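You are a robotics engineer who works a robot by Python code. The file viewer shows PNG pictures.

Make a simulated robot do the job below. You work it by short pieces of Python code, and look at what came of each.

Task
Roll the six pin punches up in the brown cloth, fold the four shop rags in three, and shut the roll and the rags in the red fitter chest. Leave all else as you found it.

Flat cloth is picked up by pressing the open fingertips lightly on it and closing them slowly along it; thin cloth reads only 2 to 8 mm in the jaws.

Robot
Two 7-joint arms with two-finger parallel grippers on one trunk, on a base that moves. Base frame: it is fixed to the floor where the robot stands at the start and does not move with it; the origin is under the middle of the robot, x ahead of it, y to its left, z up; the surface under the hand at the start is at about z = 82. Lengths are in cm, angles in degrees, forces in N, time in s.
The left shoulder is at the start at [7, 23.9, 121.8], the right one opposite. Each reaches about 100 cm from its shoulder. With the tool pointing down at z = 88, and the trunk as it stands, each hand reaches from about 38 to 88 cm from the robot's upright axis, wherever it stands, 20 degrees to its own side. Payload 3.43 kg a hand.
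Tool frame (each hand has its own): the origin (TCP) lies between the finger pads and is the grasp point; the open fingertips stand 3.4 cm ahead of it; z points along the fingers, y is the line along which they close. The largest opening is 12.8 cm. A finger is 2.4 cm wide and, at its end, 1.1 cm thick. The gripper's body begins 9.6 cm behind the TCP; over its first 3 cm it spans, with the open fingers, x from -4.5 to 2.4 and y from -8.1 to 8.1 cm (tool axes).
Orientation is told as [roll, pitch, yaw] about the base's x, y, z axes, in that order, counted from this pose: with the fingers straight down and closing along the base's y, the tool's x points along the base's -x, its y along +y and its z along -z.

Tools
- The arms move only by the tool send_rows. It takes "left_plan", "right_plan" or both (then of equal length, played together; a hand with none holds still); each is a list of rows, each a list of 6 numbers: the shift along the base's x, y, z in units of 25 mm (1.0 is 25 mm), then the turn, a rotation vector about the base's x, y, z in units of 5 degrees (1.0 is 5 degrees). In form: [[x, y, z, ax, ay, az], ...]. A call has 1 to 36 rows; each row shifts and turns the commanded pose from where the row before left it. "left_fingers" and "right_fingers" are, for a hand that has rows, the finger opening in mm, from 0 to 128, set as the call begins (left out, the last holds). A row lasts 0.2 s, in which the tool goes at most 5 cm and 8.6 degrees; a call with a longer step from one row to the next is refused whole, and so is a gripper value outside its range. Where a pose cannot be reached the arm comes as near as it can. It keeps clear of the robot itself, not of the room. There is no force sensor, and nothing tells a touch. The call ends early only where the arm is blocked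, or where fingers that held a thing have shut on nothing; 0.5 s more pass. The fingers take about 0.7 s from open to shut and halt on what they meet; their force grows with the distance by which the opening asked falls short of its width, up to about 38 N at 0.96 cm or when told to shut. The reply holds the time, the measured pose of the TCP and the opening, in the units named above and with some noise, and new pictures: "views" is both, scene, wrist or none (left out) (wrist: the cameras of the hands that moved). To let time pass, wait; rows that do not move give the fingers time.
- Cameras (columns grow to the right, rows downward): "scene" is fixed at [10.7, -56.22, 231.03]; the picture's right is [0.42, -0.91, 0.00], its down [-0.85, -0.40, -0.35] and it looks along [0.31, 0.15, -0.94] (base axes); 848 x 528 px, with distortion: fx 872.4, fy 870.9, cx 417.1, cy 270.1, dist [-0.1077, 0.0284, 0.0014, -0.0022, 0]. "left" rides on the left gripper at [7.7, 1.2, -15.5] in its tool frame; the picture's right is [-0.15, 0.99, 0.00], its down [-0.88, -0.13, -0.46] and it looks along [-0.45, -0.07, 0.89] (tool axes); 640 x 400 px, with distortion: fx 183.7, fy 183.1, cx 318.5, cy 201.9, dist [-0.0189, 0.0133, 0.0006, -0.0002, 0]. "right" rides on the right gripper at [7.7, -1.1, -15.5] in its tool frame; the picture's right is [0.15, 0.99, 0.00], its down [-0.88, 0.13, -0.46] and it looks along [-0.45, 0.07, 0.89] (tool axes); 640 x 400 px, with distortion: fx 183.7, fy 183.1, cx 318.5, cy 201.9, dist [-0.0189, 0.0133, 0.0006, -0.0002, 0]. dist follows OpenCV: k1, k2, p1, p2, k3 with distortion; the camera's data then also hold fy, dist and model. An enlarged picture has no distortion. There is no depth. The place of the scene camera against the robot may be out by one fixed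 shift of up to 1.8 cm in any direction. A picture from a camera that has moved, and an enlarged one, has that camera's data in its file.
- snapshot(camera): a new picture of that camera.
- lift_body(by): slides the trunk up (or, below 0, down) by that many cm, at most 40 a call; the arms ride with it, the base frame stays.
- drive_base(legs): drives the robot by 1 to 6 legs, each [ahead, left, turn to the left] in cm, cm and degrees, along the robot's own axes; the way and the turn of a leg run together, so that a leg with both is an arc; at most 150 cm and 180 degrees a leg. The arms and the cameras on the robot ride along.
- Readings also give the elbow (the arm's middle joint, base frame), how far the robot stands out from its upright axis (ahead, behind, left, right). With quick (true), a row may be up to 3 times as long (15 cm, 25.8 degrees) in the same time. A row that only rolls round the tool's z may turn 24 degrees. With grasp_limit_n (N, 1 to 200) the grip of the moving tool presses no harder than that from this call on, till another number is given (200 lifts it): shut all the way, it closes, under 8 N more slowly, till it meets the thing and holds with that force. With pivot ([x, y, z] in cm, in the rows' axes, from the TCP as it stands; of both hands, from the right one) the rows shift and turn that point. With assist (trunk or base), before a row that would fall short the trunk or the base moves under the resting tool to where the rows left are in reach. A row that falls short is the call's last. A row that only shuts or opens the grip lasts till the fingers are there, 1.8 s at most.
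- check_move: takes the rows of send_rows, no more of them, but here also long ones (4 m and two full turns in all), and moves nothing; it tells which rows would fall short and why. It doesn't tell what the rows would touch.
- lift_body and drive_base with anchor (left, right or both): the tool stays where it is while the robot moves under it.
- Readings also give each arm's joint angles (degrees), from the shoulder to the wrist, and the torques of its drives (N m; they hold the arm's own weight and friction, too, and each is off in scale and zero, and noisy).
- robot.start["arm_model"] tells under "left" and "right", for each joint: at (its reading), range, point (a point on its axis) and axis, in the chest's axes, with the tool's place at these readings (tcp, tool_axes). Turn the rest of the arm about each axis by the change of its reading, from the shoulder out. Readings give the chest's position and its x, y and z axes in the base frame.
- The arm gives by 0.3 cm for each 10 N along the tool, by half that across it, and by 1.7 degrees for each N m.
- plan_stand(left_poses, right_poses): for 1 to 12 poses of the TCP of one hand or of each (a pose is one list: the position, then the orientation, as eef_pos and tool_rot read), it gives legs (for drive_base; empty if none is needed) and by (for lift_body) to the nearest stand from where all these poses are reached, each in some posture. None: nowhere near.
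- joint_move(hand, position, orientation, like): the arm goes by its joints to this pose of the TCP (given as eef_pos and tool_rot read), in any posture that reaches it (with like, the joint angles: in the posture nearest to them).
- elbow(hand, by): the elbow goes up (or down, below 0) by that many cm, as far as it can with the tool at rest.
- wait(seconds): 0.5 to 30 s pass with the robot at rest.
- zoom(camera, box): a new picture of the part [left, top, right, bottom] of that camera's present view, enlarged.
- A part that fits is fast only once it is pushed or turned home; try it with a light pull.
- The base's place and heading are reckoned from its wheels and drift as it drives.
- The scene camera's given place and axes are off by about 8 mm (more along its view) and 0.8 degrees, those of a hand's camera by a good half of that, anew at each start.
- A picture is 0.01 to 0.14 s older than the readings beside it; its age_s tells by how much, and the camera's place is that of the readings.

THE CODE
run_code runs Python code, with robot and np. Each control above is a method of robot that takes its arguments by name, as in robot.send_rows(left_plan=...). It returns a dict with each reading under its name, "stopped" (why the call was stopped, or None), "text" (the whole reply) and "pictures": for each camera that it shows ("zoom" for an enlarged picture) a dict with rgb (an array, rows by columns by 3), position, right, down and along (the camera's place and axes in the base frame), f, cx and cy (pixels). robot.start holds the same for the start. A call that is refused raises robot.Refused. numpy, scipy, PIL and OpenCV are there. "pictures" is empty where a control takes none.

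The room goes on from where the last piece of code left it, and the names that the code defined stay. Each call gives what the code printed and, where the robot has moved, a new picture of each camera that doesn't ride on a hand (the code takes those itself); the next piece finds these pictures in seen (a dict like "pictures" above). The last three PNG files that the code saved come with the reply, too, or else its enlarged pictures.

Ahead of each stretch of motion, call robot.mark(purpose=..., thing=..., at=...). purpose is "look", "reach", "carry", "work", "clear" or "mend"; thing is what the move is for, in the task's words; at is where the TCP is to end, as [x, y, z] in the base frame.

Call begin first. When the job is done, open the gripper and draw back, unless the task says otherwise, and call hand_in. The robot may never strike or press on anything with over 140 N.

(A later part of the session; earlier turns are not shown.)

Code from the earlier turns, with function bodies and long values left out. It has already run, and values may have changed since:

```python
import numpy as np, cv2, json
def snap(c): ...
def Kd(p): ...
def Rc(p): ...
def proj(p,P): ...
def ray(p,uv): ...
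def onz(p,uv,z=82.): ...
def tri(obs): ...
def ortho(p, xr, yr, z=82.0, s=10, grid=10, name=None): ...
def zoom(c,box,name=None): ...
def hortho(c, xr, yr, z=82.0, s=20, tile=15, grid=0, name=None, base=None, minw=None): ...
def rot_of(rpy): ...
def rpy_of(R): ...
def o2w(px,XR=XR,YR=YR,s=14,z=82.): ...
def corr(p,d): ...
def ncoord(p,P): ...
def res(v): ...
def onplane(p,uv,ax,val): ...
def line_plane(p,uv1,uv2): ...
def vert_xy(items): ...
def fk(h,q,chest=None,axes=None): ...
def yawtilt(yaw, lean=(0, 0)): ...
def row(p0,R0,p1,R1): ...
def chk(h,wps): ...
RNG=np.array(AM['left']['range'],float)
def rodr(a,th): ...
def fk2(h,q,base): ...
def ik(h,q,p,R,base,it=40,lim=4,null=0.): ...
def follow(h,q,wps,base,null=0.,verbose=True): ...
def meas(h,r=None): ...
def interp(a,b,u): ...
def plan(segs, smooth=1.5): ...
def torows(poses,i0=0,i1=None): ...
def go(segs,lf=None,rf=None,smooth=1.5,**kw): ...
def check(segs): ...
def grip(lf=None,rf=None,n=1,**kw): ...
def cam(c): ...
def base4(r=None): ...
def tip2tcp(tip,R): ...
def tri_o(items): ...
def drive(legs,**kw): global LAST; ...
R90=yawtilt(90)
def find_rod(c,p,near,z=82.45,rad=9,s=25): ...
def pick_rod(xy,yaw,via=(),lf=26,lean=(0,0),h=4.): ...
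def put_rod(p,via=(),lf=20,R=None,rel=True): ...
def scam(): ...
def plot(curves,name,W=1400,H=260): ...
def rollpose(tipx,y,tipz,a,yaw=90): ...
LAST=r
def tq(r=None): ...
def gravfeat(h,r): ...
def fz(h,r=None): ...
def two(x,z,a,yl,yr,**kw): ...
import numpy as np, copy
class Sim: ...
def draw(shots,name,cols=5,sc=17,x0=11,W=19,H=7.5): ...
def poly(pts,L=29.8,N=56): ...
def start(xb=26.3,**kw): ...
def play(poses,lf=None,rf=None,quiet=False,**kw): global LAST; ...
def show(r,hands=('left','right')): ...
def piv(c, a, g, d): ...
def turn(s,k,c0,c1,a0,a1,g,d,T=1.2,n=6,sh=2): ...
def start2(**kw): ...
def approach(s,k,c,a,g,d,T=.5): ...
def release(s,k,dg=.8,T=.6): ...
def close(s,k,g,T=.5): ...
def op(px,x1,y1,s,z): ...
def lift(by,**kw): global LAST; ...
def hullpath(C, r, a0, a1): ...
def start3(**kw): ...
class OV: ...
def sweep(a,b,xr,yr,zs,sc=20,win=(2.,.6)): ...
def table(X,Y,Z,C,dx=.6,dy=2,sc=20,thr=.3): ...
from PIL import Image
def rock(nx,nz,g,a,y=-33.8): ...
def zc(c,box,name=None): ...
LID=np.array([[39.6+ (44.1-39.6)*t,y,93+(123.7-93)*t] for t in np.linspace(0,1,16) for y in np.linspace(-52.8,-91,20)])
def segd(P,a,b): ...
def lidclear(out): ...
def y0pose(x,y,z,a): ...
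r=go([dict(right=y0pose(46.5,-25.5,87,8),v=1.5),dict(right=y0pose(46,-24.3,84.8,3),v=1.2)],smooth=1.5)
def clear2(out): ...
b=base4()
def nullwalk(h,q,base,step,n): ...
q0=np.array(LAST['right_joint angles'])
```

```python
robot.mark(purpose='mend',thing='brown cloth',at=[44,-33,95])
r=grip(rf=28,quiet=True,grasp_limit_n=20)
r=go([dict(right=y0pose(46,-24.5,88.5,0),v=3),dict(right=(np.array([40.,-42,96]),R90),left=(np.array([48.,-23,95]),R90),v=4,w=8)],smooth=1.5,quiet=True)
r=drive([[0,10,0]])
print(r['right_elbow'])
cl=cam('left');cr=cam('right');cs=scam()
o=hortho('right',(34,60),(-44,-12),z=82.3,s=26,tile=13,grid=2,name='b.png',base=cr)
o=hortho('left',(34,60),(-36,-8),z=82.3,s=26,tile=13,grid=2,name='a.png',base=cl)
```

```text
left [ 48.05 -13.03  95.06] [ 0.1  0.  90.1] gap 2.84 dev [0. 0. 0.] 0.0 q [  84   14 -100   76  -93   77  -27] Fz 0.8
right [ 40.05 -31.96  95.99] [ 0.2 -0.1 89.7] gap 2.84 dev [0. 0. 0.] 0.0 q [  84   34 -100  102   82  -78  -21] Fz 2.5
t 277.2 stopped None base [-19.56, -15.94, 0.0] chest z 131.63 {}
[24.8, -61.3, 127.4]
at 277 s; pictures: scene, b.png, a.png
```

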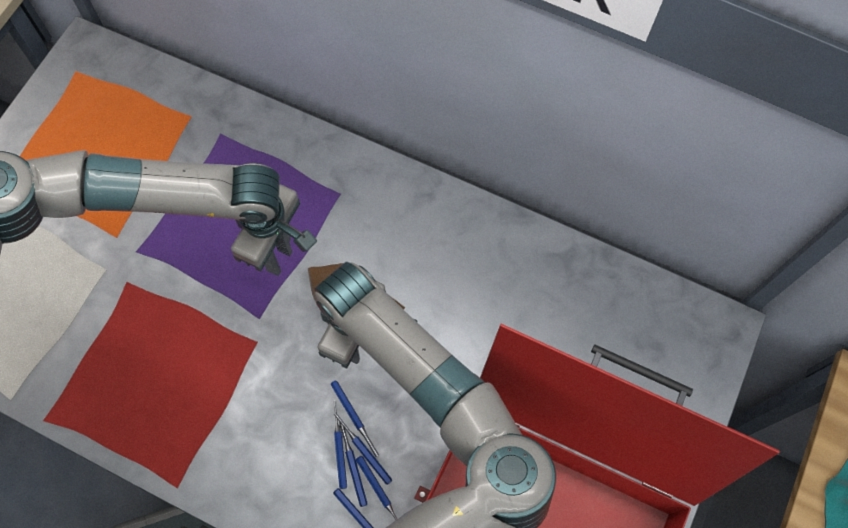

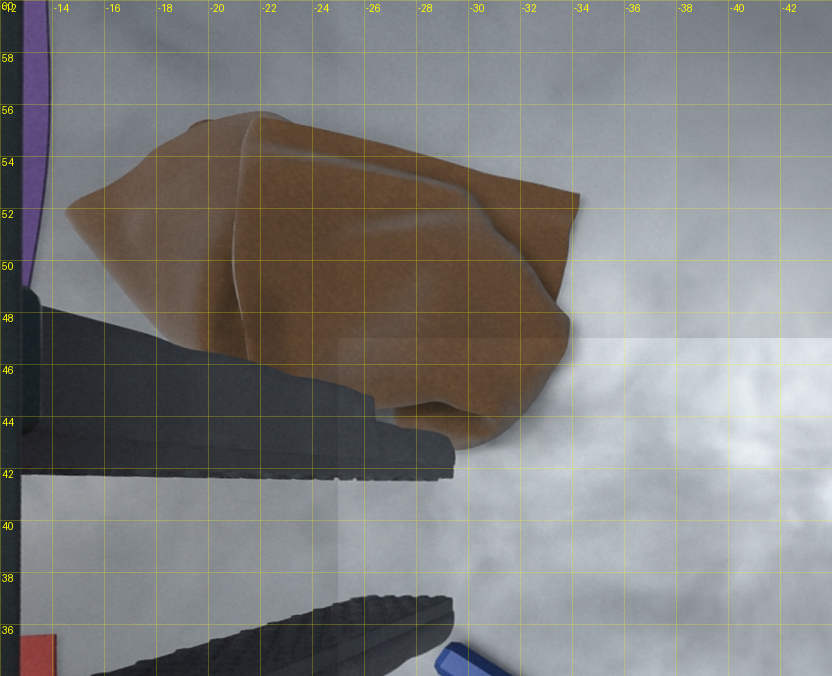

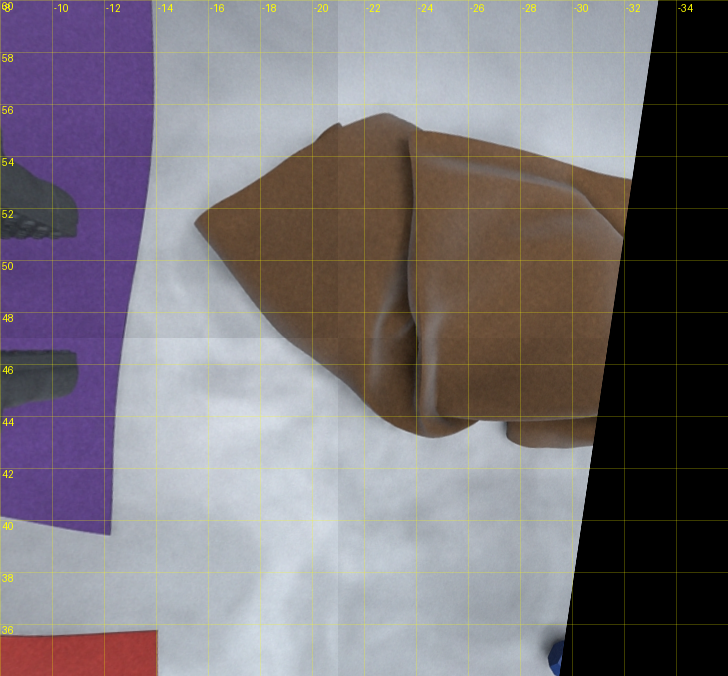

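```python
def pose(x,y,z,yaw=90,lean=(0,0)):
    R=yawtilt(yaw,lean); return tip2tcp((x,y,z),R),R
wp=[pose(50,-33.3,87,78,(0,0)),pose(52.05,-33.3,84,75,(-2,0.5)),pose(52.05,-33.3,81.9,75,(-2,0.5))]
q,out=follow('right',LAST['right_joint angles'],wp,base4()); print(clear2(out))
if clear2(out)[0]>7.5:
    robot.mark(purpose='mend',thing='brown cloth',at=[52.1,-33.3,85.3])
    r=go([dict(right=wp[0],v=3.5),dict(right=wp[1],v=2),dict(right=wp[2],v=1.3)],rf=22,smooth=1.2)
    ZR=zc('right',[260,140,400,228],'b.png'); print(r['right_elbow'])
```

```text
[ 50.  -33.3  90.4] q [  79.   27. -100.   76.   84.  -74.  -27.] err 0.0 0.0 elbow [ 27. -57. 124.] wrist [ 50. -34. 114.]
[ 52.17 -33.33  87.4 ] q [ 77.  23. -99.  65.  87. -73. -32.] err 0.0 0.0 elbow [ 27. -54. 122.] wrist [ 53. -34. 111.]
[ 52.17 -33.33  85.3 ] q [ 75.  22. -99.  62.  86. -72. -33.] err 0.0 0.0 elbow [ 27. -53. 121.] wrist [ 53. -34. 109.]
(np.float64(9.1), np.float64(16.1))
right [ 52.16 -33.22  85.48] [ 2.3  0.1 75.1] gap 2.36 dev [-0.01  0.11  0.18] 0.3 q [ 75  22 -99  63  86 -72 -32] Fz 4.1
t 279.1 stopped None base [-19.56, -15.94, 0.0] chest z 131.64 {}
[27.2, -52.8, 120.6]
at 279 s; pictures: scene, b.png
```

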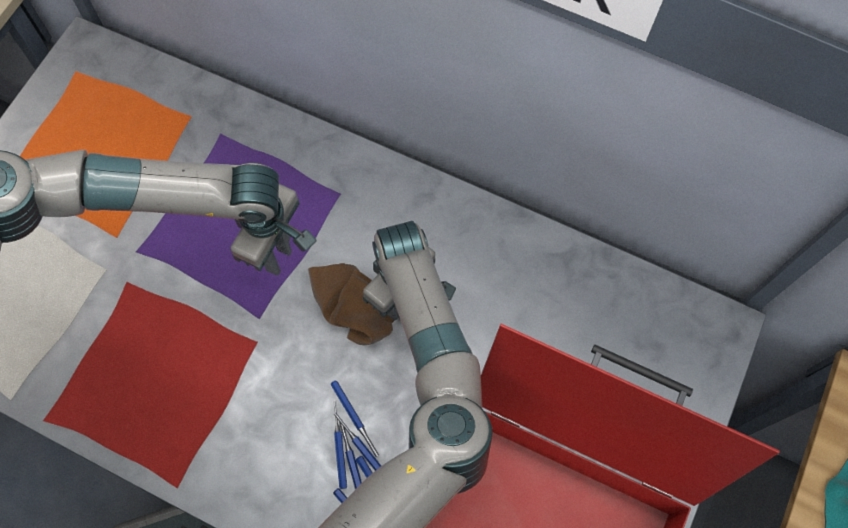

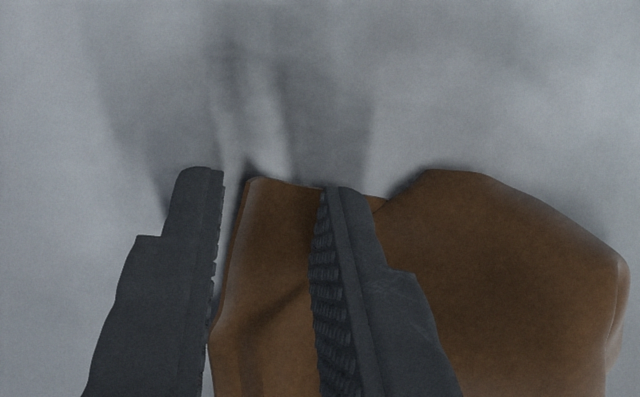

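```python
r=grip(rf=0,grasp_limit_n=7)
wr=[pose(51.5,-33,86,77,(2,0)),pose(48.5,-30,102,85,(22,0)),pose(46,-28,121,90,(42,0))]
wl=[pose(48,-11,93,90,(0,-8)),pose(47,-7,97,90,(0,-30)),pose(46,-6,100,90,(0,-55))]
q,out=follow('right',LAST['right_joint angles'],wr,base4()); print(clear2(out))
q,out=follow('left',LAST['left_joint angles'],wl,base4())
```

```text
right [ 52.18 -33.2   85.52] [ 2.3  0.1 75.1] gap 0.25 dev [0.01 0.13 0.22] 0.3 q [ 75  22 -98  62  86 -72 -33] Fz 6.1
t 280.4 stopped None base [-19.56, -15.94, 0.0] chest z 131.64 {}
[ 51.38 -33.    89.4 ] q [ 78.  26. -99.  73.  82. -72. -27.] err 0.0 0.0 elbow [ 27. -56. 123.] wrist [ 50. -33. 113.]
[ 47.23 -30.   105.15] q [ 91.  34. -99. 107.  67. -76.  -8.] err 0.0 0.0 elbow [ 25. -61. 132.] wrist [ 38. -30. 127.]
[ 43.72 -28.   123.53] q [107.  35. -94. 124.  62. -86.   1.] err 0.0 0.0 elbow [ 23. -62. 142.] wrist [ 28. -28. 141.]
(np.float64(9.3), np.float64(17.0))
[ 48.   -10.53  96.37] q [ 83.  20. -97.  80. -91.  73. -30.] err 0.0 0.0 elbow [ 29.  20. 126.] wrist [ 48.  -8. 120.]
[47.   -5.3  99.94] q [ 77.  36. -86.  88. -80.  63. -44.] err 0.0 0.0 elbow [ 24.  31. 124.] wrist [ 47.   6. 121.]
[ 46.    -3.21 101.95] q [ 64.  44. -73.  86. -59.  57. -66.] err 0.0 0.0 elbow [ 18.  35. 118.] wrist [ 46.  16. 116.]
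at 280 s; pictures: scene
```

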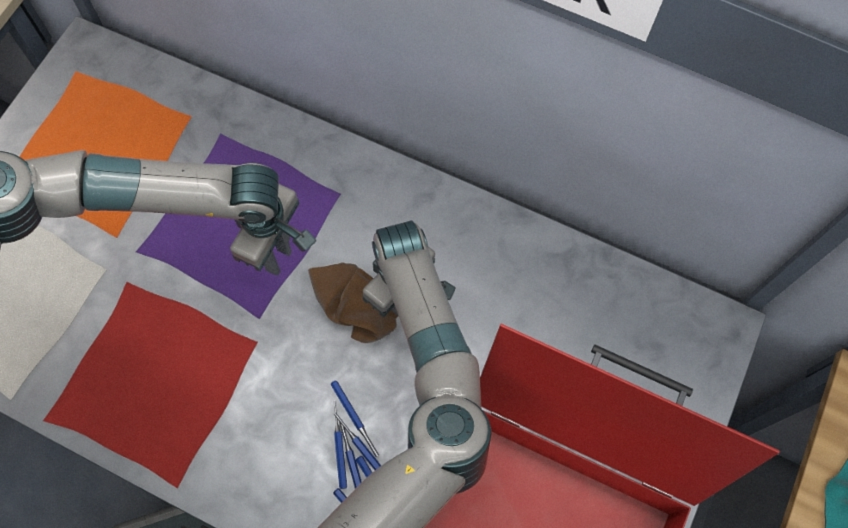

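```python
robot.mark(purpose='mend',thing='brown cloth',at=[43.7,-28,123.5])
r=go([dict(right=wr[0],left=wl[0],v=2.5),dict(right=wr[1],left=wl[1],v=4),dict(right=wr[2],left=wl[2],v=4.5)],grasp_limit_n=25,smooth=2)
cl=cam('left');cr=cam('right')
Image.fromarray(np.vstack([cl['rgb'],cr['rgb']])).resize((960,1200),Image.BICUBIC).save('h.png')
ZS=zc('scene',[230,250,450,387],'s.png')
```

```text
left [ 45.96  -3.01 101.89] [-0.1 55.  90. ] gap 2.84 dev [-0.04  0.2  -0.06] 0.1 q [ 64  44 -72  86 -60  57 -66] Fz 0.0
right [ 43.73 -27.8  123.59] [-41.9   0.3  90.2] gap 0.22 dev [0.01 0.2  0.06] 0.4 q [107  34 -94 124  63 -87   1] Fz 0.1
t 283.8 stopped None base [-19.56, -15.94, 0.0] chest z 131.56 {}
at 285 s; pictures: scene, h.png, s.png
```

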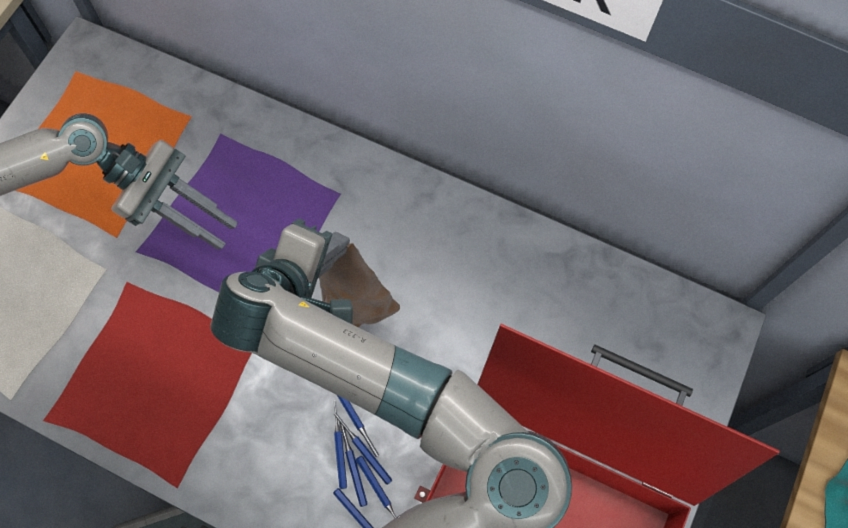

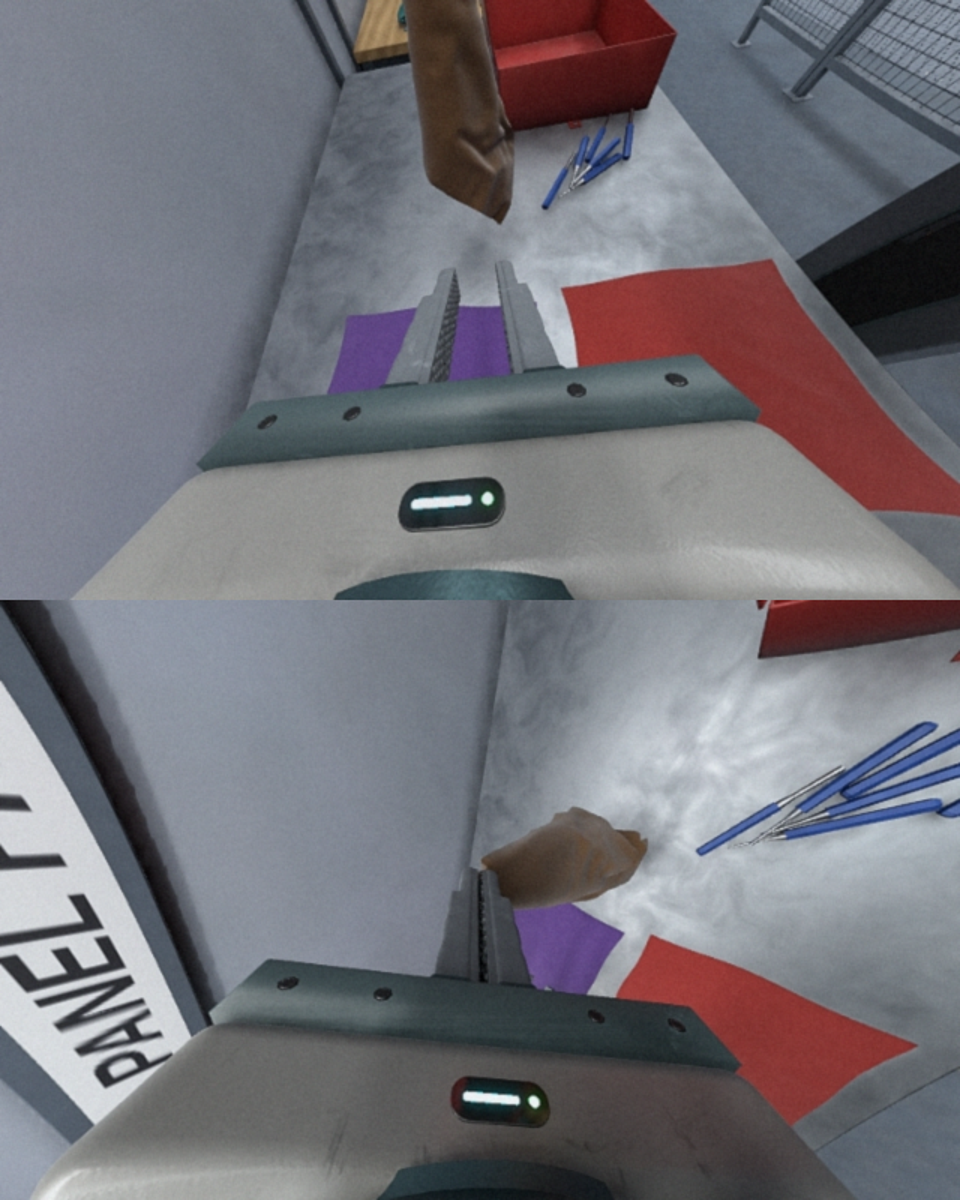

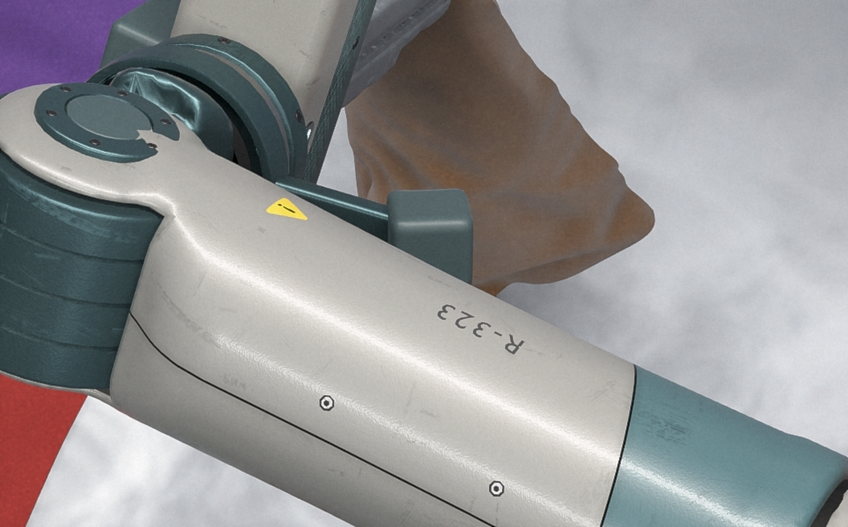

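```python
def enh(z,name,g=1.0,up=1):
    a=z['rgb'].astype(np.float32); lab=cv2.cvtColor(z['rgb'],cv2.COLOR_RGB2LAB); lab[...,0]=cv2.createCLAHE(3.,(3,3)).apply(lab[...,0]); a=cv2.cvtColor(lab,cv2.COLOR_LAB2RGB)
    if up!=1: a=cv2.resize(a,None,fx=up,fy=up,interpolation=cv2.INTER_CUBIC)
    if name: Image.fromarray(a).save(name)
    return a
Z1=zc('left',[245,0,375,81]); Z2=zc('left',[245,76,375,157]); Image.fromarray(np.vstack([enh(Z1,None),enh(Z2,None)])).save('a.png')
ZR=zc('right',[310,125,445,209]); enh(ZR,'b.png',up=1.5)
```

```text
at 289 s; pictures: a.png, b.png
```

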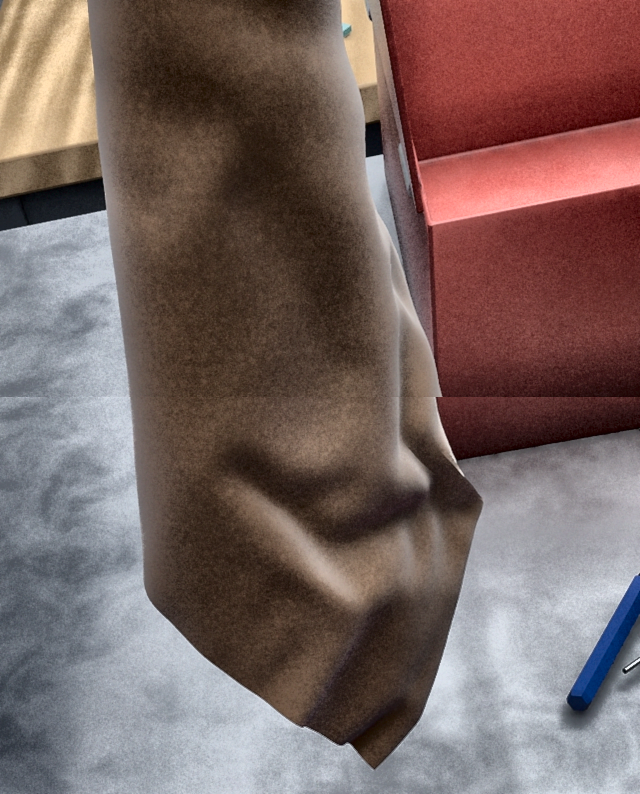

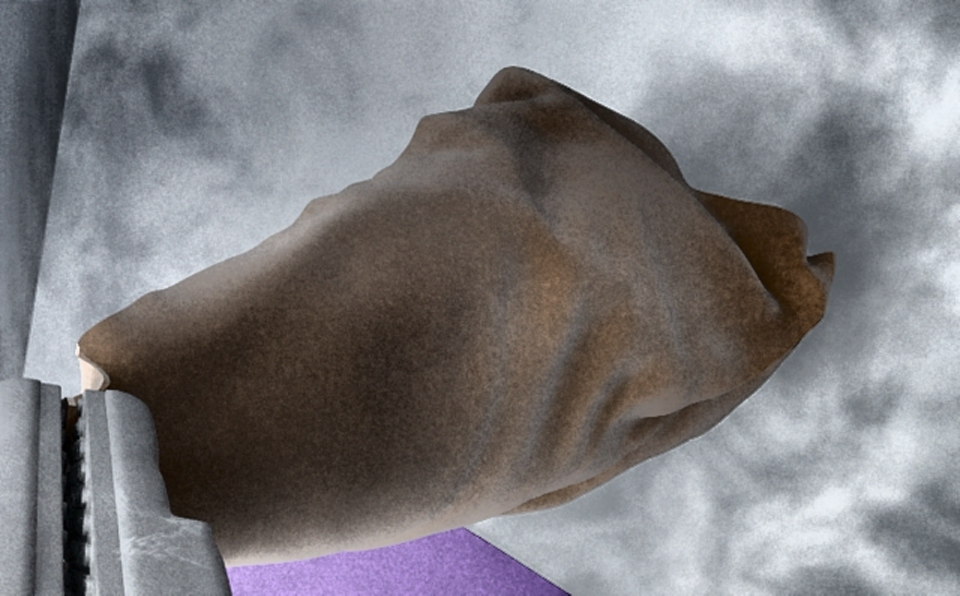

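```python
wr=[pose(46,-28,121,150,(34,0)),pose(46,-28,121,215,(26,0))]
q,out=follow('right',LAST['right_joint angles'],wr,base4()); print(clear2(out))
if abs(q[6])<165 and abs(q[5])<110:
    robot.mark(purpose='mend',thing='brown cloth',at=[44.5,-28,124])
    r=go([dict(right=wr[0],w=8),dict(right=wr[1],w=8)],smooth=2)
    import time; time.sleep(1.)
    cl=cam('left');cr=cam('right')
    Image.fromarray(np.vstack([cl['rgb'],cr['rgb']])).save('h.png')
    Z1=zc('left',[235,0,385,94]); Z2=zc('left',[235,76,385,170]); Image.fromarray(np.vstack([enh(Z1,None),enh(Z2,None)])).save('a.png')
    ZS=zc('scene',[260,220,440,332],'s.png')
```

```text
[ 44.1  -28.   123.82] q [ 114.   34. -100.  117.   75.  -80.  -65.] err 0.0 0.0 elbow [ 22. -61. 146.] wrist [ 31. -28. 144.]
[ 44.51 -28.   124.06] q [ 116.   31. -103.  109.   86.  -78. -137.] err 0.0 0.0 elbow [ 22. -59. 148.] wrist [ 34. -28. 146.]
(np.float64(27.2), np.float64(28.5))
right [ 44.46 -27.9  124.08] [  15.7   20.9 -142. ] gap 0.22 dev [-0.05  0.1   0.02] 0.2 q [ 117   32 -103  111   86  -78 -135] Fz 0.4
t 292.8 stopped None base [-19.56, -15.94, 0.0] chest z 131.57 {}
at 294 s; pictures: scene, h.png, a.png, s.png
```

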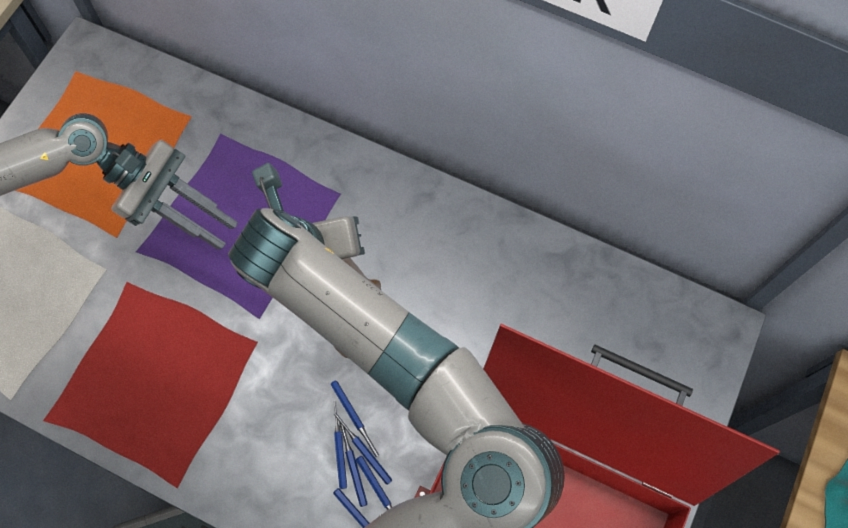

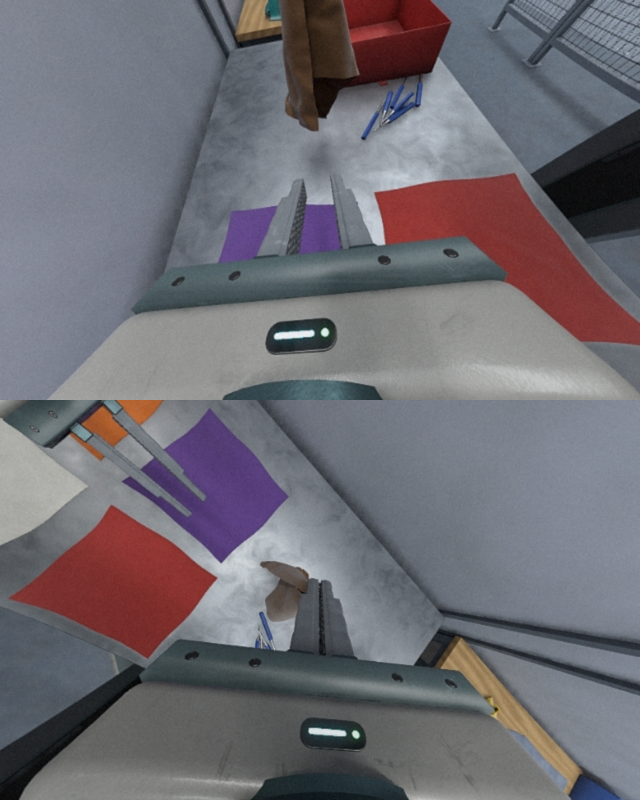

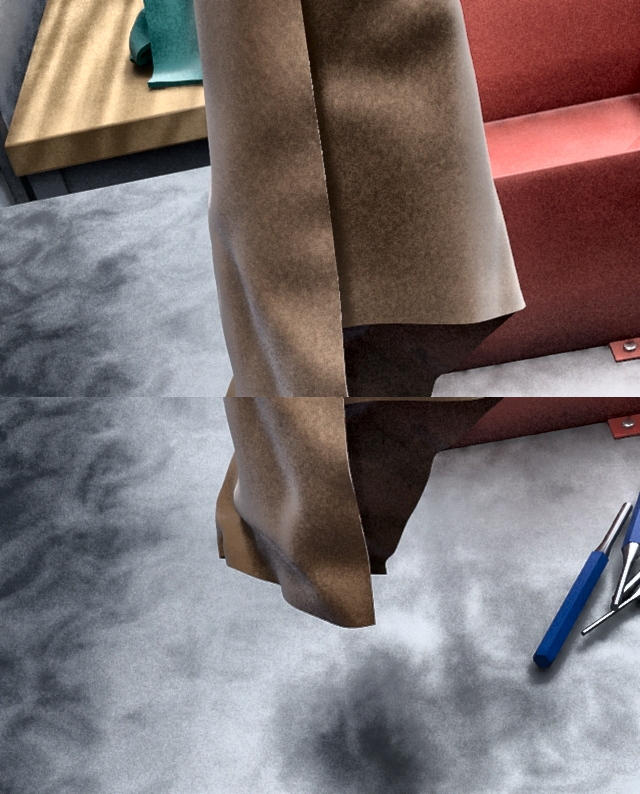

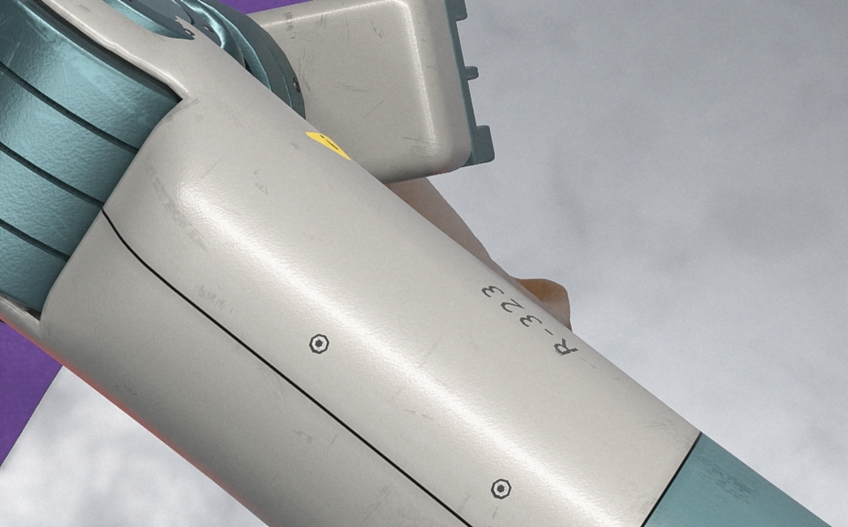

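```python
ZL=zc('left',[265,80,372,147]); ZR=zc('right',[235,150,342,217]); 
Image.fromarray(np.vstack([enh(ZL,None),enh(ZR,None)])).save('a.png')
print(ZL['rgb'].shape,ZR['rgb'].shape)
```

```text
(397, 640, 3) (397, 640, 3)
at 295 s; pictures: a.png
```

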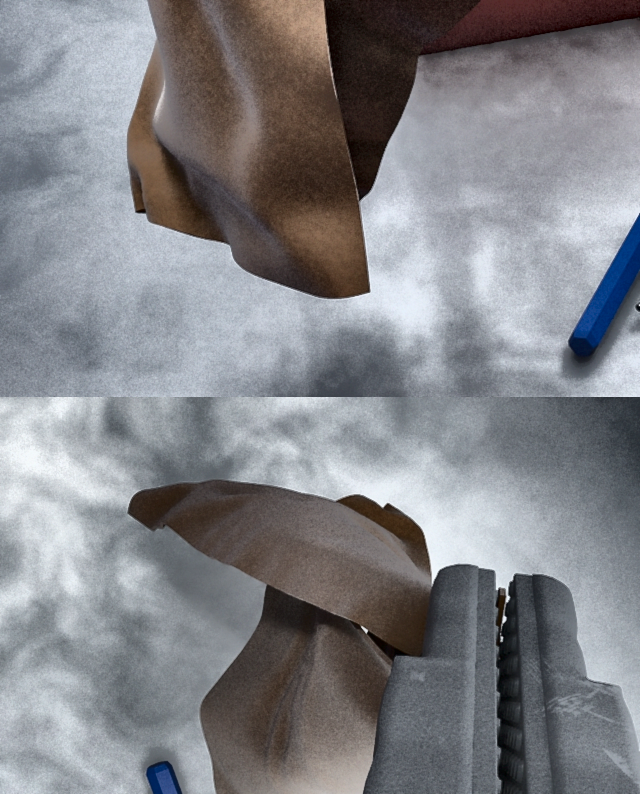

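```python
ZL=zc('left',[265,80,372,147]); ZR=zc('right',[235,150,342,217]); 
Image.fromarray(np.vstack([enh(ZL,None),enh(ZR,None)])).save('a.png')
for u in [(128,115),(155,132),(135,97)]:
    print(u,tri([(ZL,(370,292)),(ZR,u)]))
print(ZL['position'],ZR['position'])
def epi(zA,uv,zB,zs):
    return [(z,np.round(onz(zA,uv,z)[0],1),np.round(proj(zB,onz(zA,uv,z))[0])) for z in zs]
for uv in [(370,292),(325,298),(240,270),(355,190),(335,80)]:
    print(uv)
    for e in epi(ZL,uv,ZR,[89,90,91,92,93,94,95,96,97]): print('   ',e)
```

```text
(128, 115) (array([ 43.9 , -20.5 ,  94.81]), [array([1., 0.]), array([ 0.4, -0.6])])
(155, 132) (array([ 43.97, -21.67,  93.81]), [array([-2.6,  0.4]), array([-1.4,  1.4])])
(135, 97) (array([ 44.27, -20.25,  95.06]), [array([-11.2,   1.1]), array([-5.9,  5.9])])
[ 44.77   5.13 116.96] [ 42.75 -22.34 140.67]
(370, 292)
    (89, array([ 43.7, -27.2,  89. ]), array([247., 220.]))
    (90, array([ 43.7, -26.1,  90. ]), array([229., 204.]))
    (91, array([ 43.8, -24.9,  91. ]), array([211., 187.]))
    (92, array([ 43.8, -23.8,  92. ]), array([191., 170.]))
    (93, array([ 43.9, -22.6,  93. ]), array([170., 151.]))
    (94, array([ 43.9, -21.4,  94. ]), array([148., 131.]))
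    (95, array([ 43.9, -20.3,  95. ]), array([124., 110.]))
    (96, array([ 44. , -19.1,  96. ]), array([99., 87.]))
    (97, array([ 44., -18.,  97.]), array([73., 63.]))
(325, 298)
    (89, array([ 45.4, -27.3,  89. ]), array([271., 193.]))
    (90, array([ 45.4, -26.1,  90. ]), array([253., 178.]))
    (91, array([ 45.3, -25. ,  91. ]), array([234., 161.]))
    (92, array([ 45.3, -23.8,  92. ]), array([214., 144.]))
    (93, array([ 45.3, -22.6,  93. ]), array([193., 125.]))
    (94, array([ 45.3, -21.5,  94. ]), array([171., 106.]))
    (95, array([ 45.3, -20.3,  95. ]), array([147.,  85.]))
    (96, array([ 45.2, -19.2,  96. ]), array([122.,  63.]))
    (97, array([ 45.2, -18. ,  97. ]), array([95., 40.]))
(240, 270)
    (89, array([ 48.5, -29.5,  89. ]), array([350., 174.]))
    (90, array([ 48.4, -28.3,  90. ]), array([332., 159.]))
    (91, array([ 48.2, -27.1,  91. ]), array([312., 143.]))
    (92, array([ 48.1, -25.8,  92. ]), array([292., 126.]))
    (93, array([ 48. , -24.6,  93. ]), array([270., 108.]))
    (94, array([ 47.8, -23.3,  94. ]), array([247.,  89.]))
    (95, array([ 47.7, -22.1,  95. ]), array([223.,  69.]))
    (96, array([ 47.6, -20.9,  96. ]), array([197.,  48.]))
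    (97, array([ 47.4, -19.6,  97. ]), array([169.,  25.]))
(355, 190)
    (89, array([ 43.7, -33. ,  89. ]), array([343., 297.]))
    (90, array([ 43.7, -31.7,  90. ]), array([325., 281.]))
    (91, array([ 43.8, -30.3,  91. ]), array([306., 264.]))
    (92, array([ 43.8, -29. ,  92. ]), array([285., 246.]))
    (93, array([ 43.9, -27.6,  93. ]), array([264., 227.]))
    (94, array([ 43.9, -26.2,  94. ]), array([241., 207.]))
    (95, array([ 43.9, -24.9,  95. ]), array([217., 186.]))
    (96, array([ 44. , -23.5,  96. ]), array([192., 163.]))
    (97, array([ 44. , -22.1,  97. ]), array([164., 138.]))
(335, 80)
    (89, array([ 43.8, -40.3,  89. ]), array([455., 385.]))
    (90, array([ 43.9, -38.7,  90. ]), array([437., 368.]))
    (91, array([ 43.9, -37.1,  91. ]), array([418., 351.]))
    (92, array([ 43.9, -35.5,  92. ]), array([397., 333.]))
    (93, array([ 44. , -33.8,  93. ]), array([375., 314.]))
    (94, array([ 44. , -32.2,  94. ]), array([352., 293.]))
    (95, array([ 44. , -30.6,  95. ]), array([328., 271.]))
    (96, array([ 44.1, -29. ,  96. ]), array([301., 248.]))
    (97, array([ 44.1, -27.3,  97. ]), array([273., 223.]))
at 295 s; pictures: a.png
```

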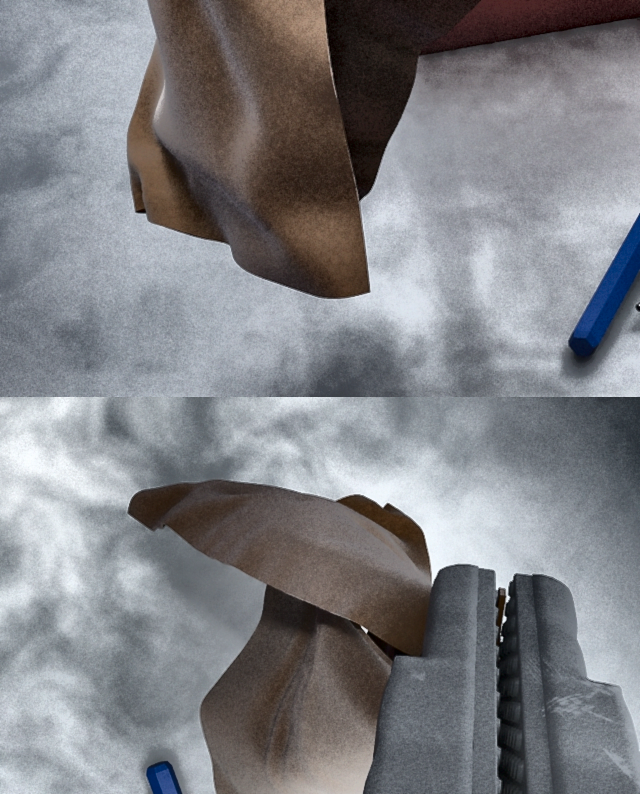

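```python
def axpose(tip,z,xhint):
    z=np.array(z,float); z/=np.linalg.norm(z); x=np.array(xhint,float); x-=z*(x@z); x/=np.linalg.norm(x); R=np.c_[x,np.cross(z,x),z]; return tip2tcp(tip,R),R
gl=axpose((45.8,-23.0,94.6),(0.45,-0.65,-0.61),(0,0,1)); pre=(gl[0]-gl[1][:,2]*6,gl[1])
WL=[pre,gl,pose(58,-31,101,40,(38,-35)),pose(64,-42,106,0,(45,-30)),pose(64,-30,94.5,0,(40,-27)),pose(64,-17.5,83.4,0,(35,-22))]
WR=[pose(41,-36,113,215,(32,5)),pose(38,-42,106,215,(35,10)),pose(38,-30,94.5,215,(32,10)),pose(38,-17.5,83.0,215,(26,10))]
q,outl=follow('left',LAST['left_joint angles'],WL,base4())
q,outr=follow('right',LAST['right_joint angles'],WR,base4()); print(clear2(outr))
robot.mark(purpose='mend',thing='brown cloth',at=list(np.round(gl[0],1)))
r=go([dict(left=pre,v=3.5)],lf=50)
ZL=zc('left',[220,60,420,185]); ZR=zc('right',[200,110,342,199]); 
Image.fromarray(np.vstack([enh(ZL,None),enh(ZR,None)])).save('a.png')
print(proj(ZL,[(43.9,-20.5,94.8),(45.8,-23,94.6)]))
```

```text
[ 41.56 -16.88 100.34] q [  62.   36.  -81.  115. -138.   45.   32.] err 0.0 0.0 elbow [ 21.  31. 115.] wrist [ 31.  -2. 115.]
[ 44.27 -20.79  96.68] q [  61.   29.  -83.  106. -140.   42.   30.] err 0.0 0.0 elbow [ 22.  26. 113.] wrist [ 34.  -6. 112.]
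[ 56.04 -29.19 103.11] q [  90.   10. -113.   85. -140.   31.  -28.] err 0.0 0.0 elbow [ 31.  12. 130.] wrist [ 42. -17. 118.]
[ 61.71 -40.47 107.99] q [ 101.  -15. -133.   60. -124.   22.  -60.] err 0.0 0.0 elbow [ 28.  -5. 137.] wrist [ 45. -30. 122.]
[ 61.9  -28.58  96.76] q [  94.   -3. -135.   67. -137.   20.  -57.] err 0.0 0.0 elbow [ 31.   3. 132.] wrist [ 47. -19. 112.]
[ 62.1  -16.3   85.95] q [  87.    3. -143.   63. -137.   12.  -60.] err 0.0 0.0 elbow [ 31.   9. 127.] wrist [ 49.  -8. 104.]
[ 39.2  -36.28 115.87] q [ 111.   49. -109.  130.   67.  -70. -128.] err 0.0 0.0 elbow [ 17. -70. 142.] wrist [ 27. -38. 136.]
[ 36.06 -42.55 108.74] q [ 103.   63. -113.  136.   51.  -60. -130.] err 0.0 0.0 elbow [ 10. -77. 135.] wrist [ 23. -46. 128.]
[ 36.21 -30.56  97.33] q [  87.   42. -114.  130.   36.  -66. -111.] err 0.0 0.0 elbow [ 22. -66. 129.] wrist [ 24. -34. 117.]
[ 36.52 -18.07  86.01] q [  76.   22. -113.  111.   36.  -65. -107.] err 0.0 0.0 elbow [ 27. -53. 120.] wrist [ 26. -22. 107.]
(np.float64(16.3), np.float64(16.4))
left [ 41.6  -16.85 100.31] [  0.2  52.2 125.1] gap 5.04 dev [ 0.04  0.03 -0.03] 0.3 q [  61   36  -80  116 -138   46   31] Fz 0.1
t 296.5 stopped None base [-19.56, -15.94, 0.1] chest z 131.56 {}
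[[327.1  406.05]
 [317.85 347.19]]
at 297 s; pictures: scene, a.png
```

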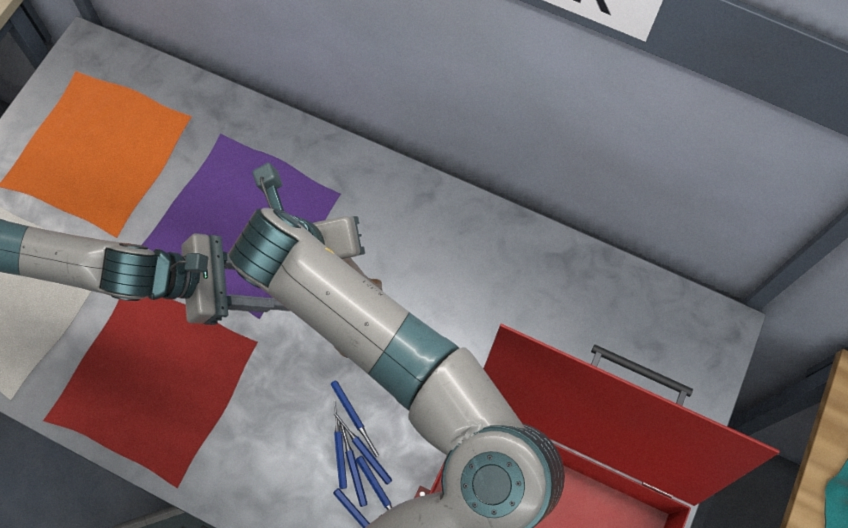

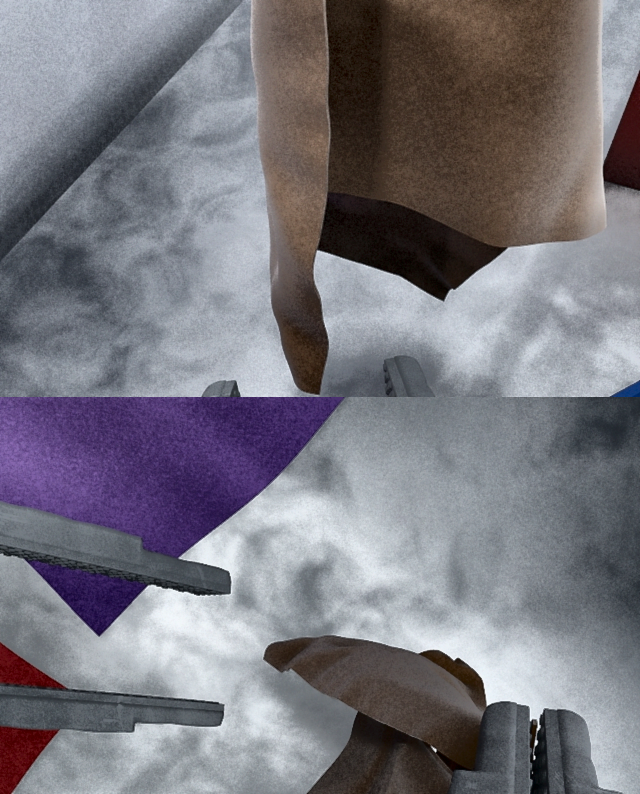

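```python
r=go([dict(left=gl,v=2)],quiet=True)
r=grip(lf=0,grasp_limit_n=25)
ZL=zc('left',[220,100,420,225]); ZR=zc('right',[200,110,342,199]); 
Image.fromarray(np.vstack([enh(ZL,None),enh(ZR,None)])).save('a.png')
WL=[pose(57,-31,100,40,(32,-30)),pose(63.5,-41,105.5,0,(36,-22)),pose(63.5,-30,94.5,0,(30,-18)),pose(63.5,-17.5,83.2,0,(23,-15))]
WR=[pose(42,-36,114,215,(32,5)),pose(37.7,-41,105.5,215,(35,10)),pose(37.7,-30,94.5,215,(32,12)),pose(37.7,-17.5,83.0,215,(24,12))]
q,outl=follow('left',LAST['left_joint angles'],WL,base4())
q,outr=follow('right',LAST['right_joint angles'],WR,base4()); print(clear2(outr))
c=check([dict(left=a,right=b) for a,b in zip(WL,WR)])
```

```text
left [ 44.24 -20.75  96.65] [  0.3  52.2 125.1] gap 0.2 dev [-0.03  0.04 -0.03] 0.3 q [  59   30  -80  106 -140   43   28] Fz 0.2
t 301.2 stopped None base [-19.56, -15.94, 0.0] chest z 131.56 {}
[ 55.28 -29.39 102.45] q [  91.    8. -111.   82. -123.   35.  -43.] err 0.0 0.0 elbow [ 31.  11. 131.] wrist [ 43. -18. 119.]
[ 61.55 -39.81 108.02] q [  97.  -14. -119.   52.  -97.   37. -101.] err 0.0 0.0 elbow [ 29.  -5. 135.] wrist [ 48. -31. 125.]
[ 61.83 -29.    97.29] q [  91.   -4. -122.   57.  -97.   34. -106.] err 0.0 0.0 elbow [ 30.   2. 130.] wrist [ 50. -22. 117.]
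[ 62.19 -16.64  86.22] q [  81.    5. -121.   52.  -88.   34. -126.] err 0.0 0.0 elbow [ 30.   9. 123.] wrist [ 53. -11. 107.]
[ 40.2  -36.28 116.87] q [ 112.   48. -108.  128.   69.  -70. -130.] err 0.0 0.0 elbow [ 17. -70. 142.] wrist [ 28. -38. 137.]
[ 35.76 -41.55 108.24] q [ 102.   61. -113.  137.   50.  -61. -127.] err 0.0 0.0 elbow [ 11. -76. 135.] wrist [ 23. -45. 128.]
[ 35.91 -30.67  97.31] q [  87.   43. -113.  130.   35.  -64. -111.] err 0.0 0.0 elbow [ 21. -67. 129.] wrist [ 24. -35. 117.]
[ 36.33 -18.19  86.03] q [  76.   23. -113.  111.   38.  -62. -108.] err 0.0 0.0 elbow [ 27. -54. 121.] wrist [ 27. -23. 107.]
(np.float64(16.5), np.float64(16.6))
every row is in reach
at 301 s; pictures: scene, a.png
```

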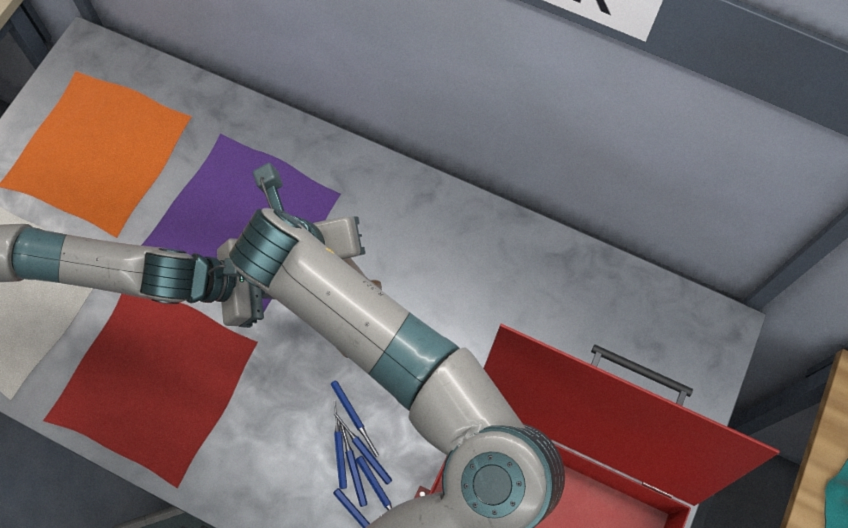

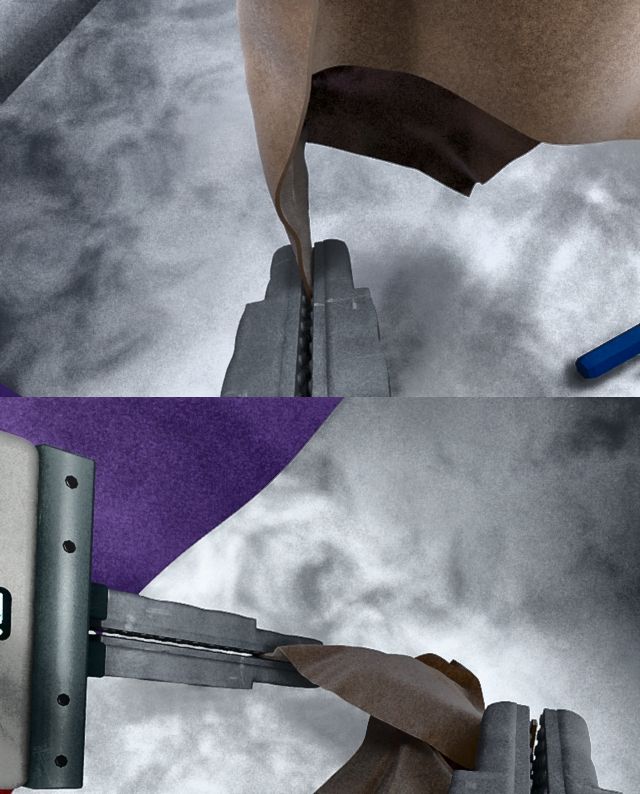

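```python
robot.mark(purpose='mend',thing='brown cloth',at=[61.5,-39.8,110])
r=go([dict(left=pose(56,-30,103,45,(32,-30)),right=pose(41.5,-35,118,215,(32,5)),v=3.5),
      dict(left=pose(63.5,-41,108,0,(36,-22)),right=pose(38,-41,108,215,(35,10)),v=3.5)],smooth=2)
cl=cam('left');cr=cam('right')
Image.fromarray(np.vstack([cl['rgb'],cr['rgb']])).resize((960,1200),Image.BICUBIC).save('h.png')
ZS=zc('scene',[320,190,560,400],'s.png')
```

```text
left [ 61.61 -39.76 110.51] [-25.5 -34.8   8.3] gap 0.2 dev [ 0.06  0.05 -0.01] 0.3 q [  98  -12 -114   52  -98   40 -103] Fz -0.2
right [ 36.03 -41.53 110.81] [  13.3   34.2 -140.8] gap 0.22 dev [-0.03  0.02  0.07] 0.3 q [ 104   62 -110  138   54  -64 -129] Fz -0.2
t 306.5 stopped None base [-19.56, -15.94, 0.0] chest z 131.6 {}
at 307 s; pictures: scene, h.png, s.png
```

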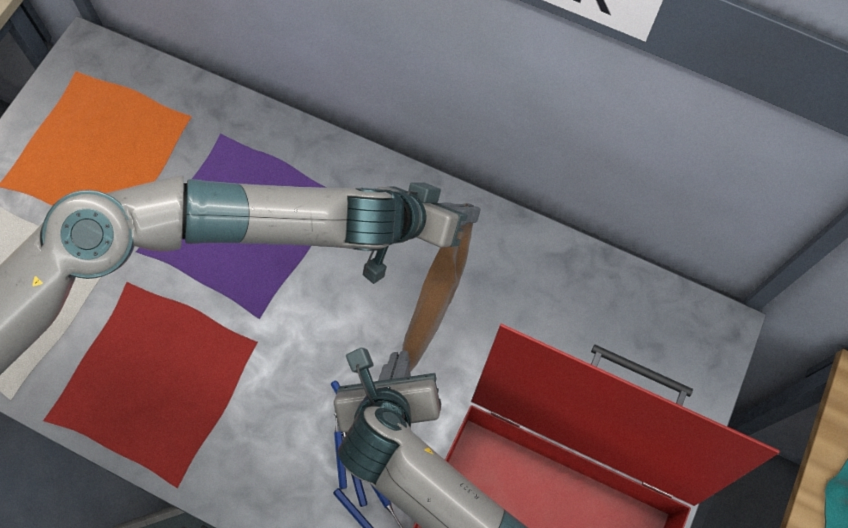

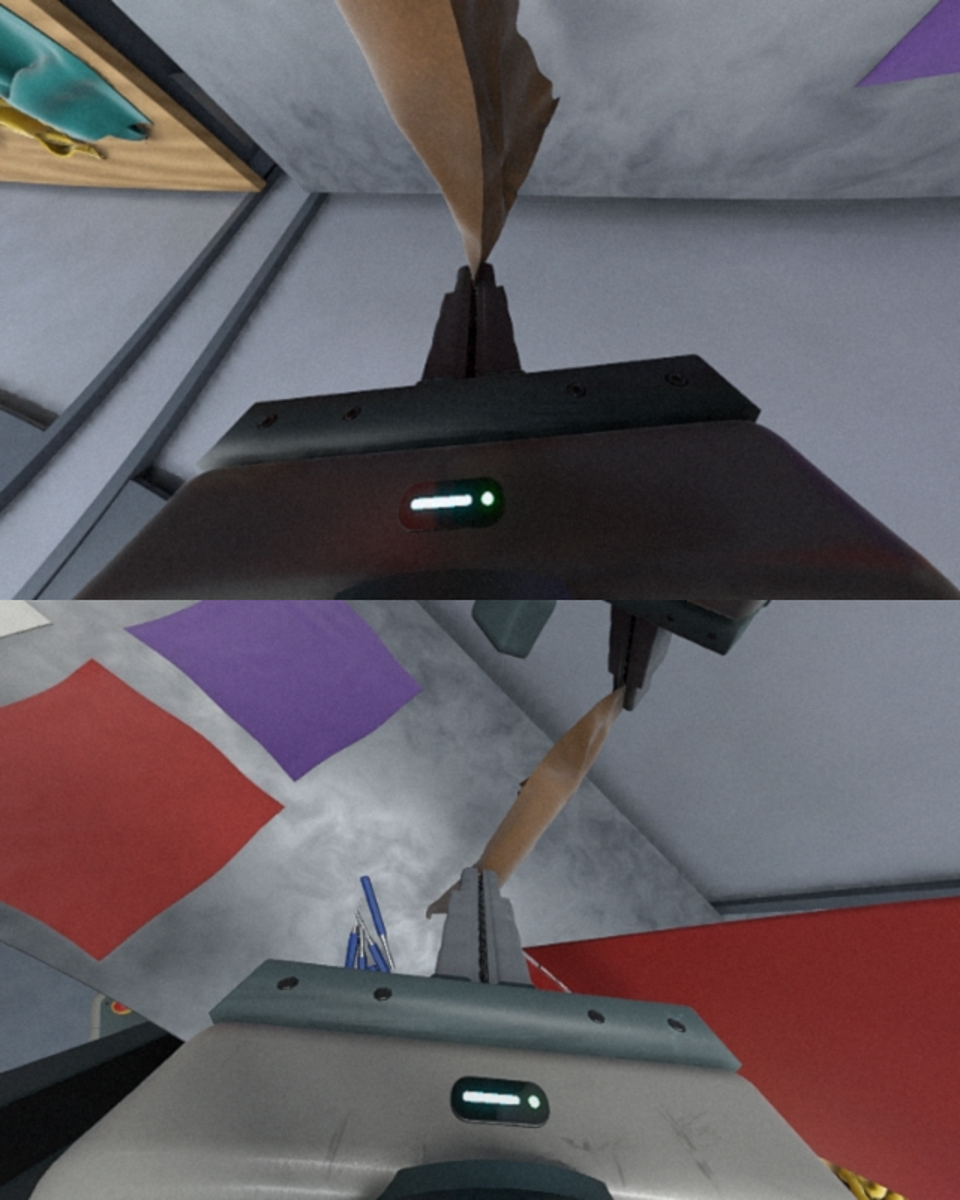

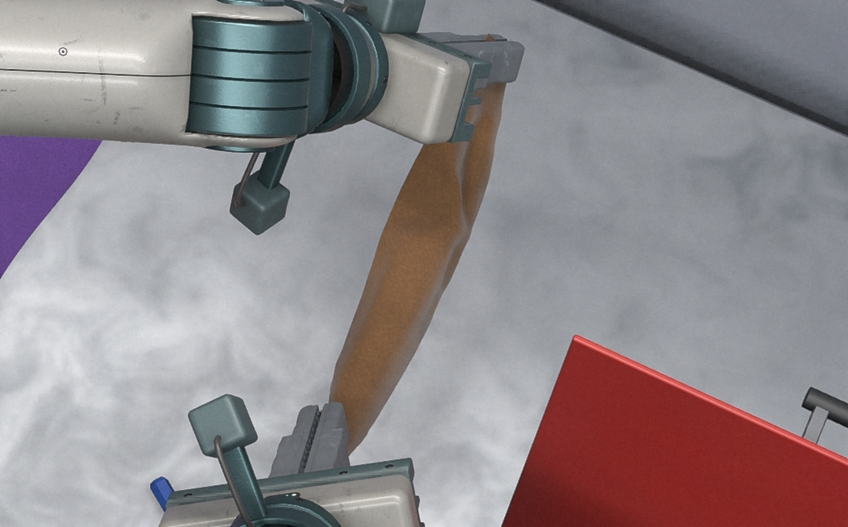

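```python
WL=[pose(63,-16,106.5,0,(30,-12)),pose(63,-19,103,0,(30,-14)),pose(63,-30,93,0,(34,-24)),pose(63,-40,83.6,0,(40,-32))]
WR=[pose(37.2,-16,106.5,170,(28,10)),pose(37.2,-19,103,165,(28,8)),pose(37.2,-30,93,140,(26,4)),pose(37.2,-40,83.0,115,(24,0))]
q,outl=follow('left',LAST['left_joint angles'],WL,base4())
q,outr=follow('right',LAST['right_joint angles'],WR,base4()); print(clear2(outr))
c=check([dict(left=a,right=b) for a,b in zip(WL,WR)])
```

```text
[ 61.31 -15.33 109.37] q [ 104.   13. -119.   77.  -96.   44. -108.] err 0.0 0.0 elbow [ 29.  15. 140.] wrist [ 49. -10. 129.]
[ 61.32 -18.21 105.85] q [ 100.   10. -120.   75.  -98.   41. -105.] err 0.0 0.0 elbow [ 30.  12. 138.] wrist [ 49. -13. 126.]
[ 61.16 -28.7   95.54] q [  88.    0. -120.   64. -115.   28.  -91.] err 0.0 0.0 elbow [ 31.   5. 128.] wrist [ 48. -19. 113.]
[ 60.93 -38.34  85.73] q [  70.  -13. -119.   37. -131.   15.  -84.] err 0.0 0.0 elbow [ 26.  -5. 117.] wrist [ 46. -27. 100.]
[ 35.61 -16.57 109.45] q [ 93.  23. -96. 125.  60. -81. -64.] err 0.0 0.0 elbow [ 28. -54. 134.] wrist [ 25. -21. 130.]
[ 35.61 -19.45 105.97] q [ 90.  26. -99. 127.  56. -81. -60.] err 0.0 0.0 elbow [ 28. -56. 131.] wrist [ 25. -23. 127.]
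[ 35.71 -30.23  96.05] q [  78.   40. -101.  127.   45.  -77.  -46.] err 0.0 0.0 elbow [ 22. -65. 124.] wrist [ 25. -32. 117.]
[ 35.82 -40.    86.11] q [  66.   49. -101.  119.   37.  -69.  -31.] err 0.0 0.0 elbow [ 15. -71. 119.] wrist [ 26. -40. 108.]
(np.float64(18.1), np.float64(18.1))
every row is in reach
at 309 s; pictures: scene
```

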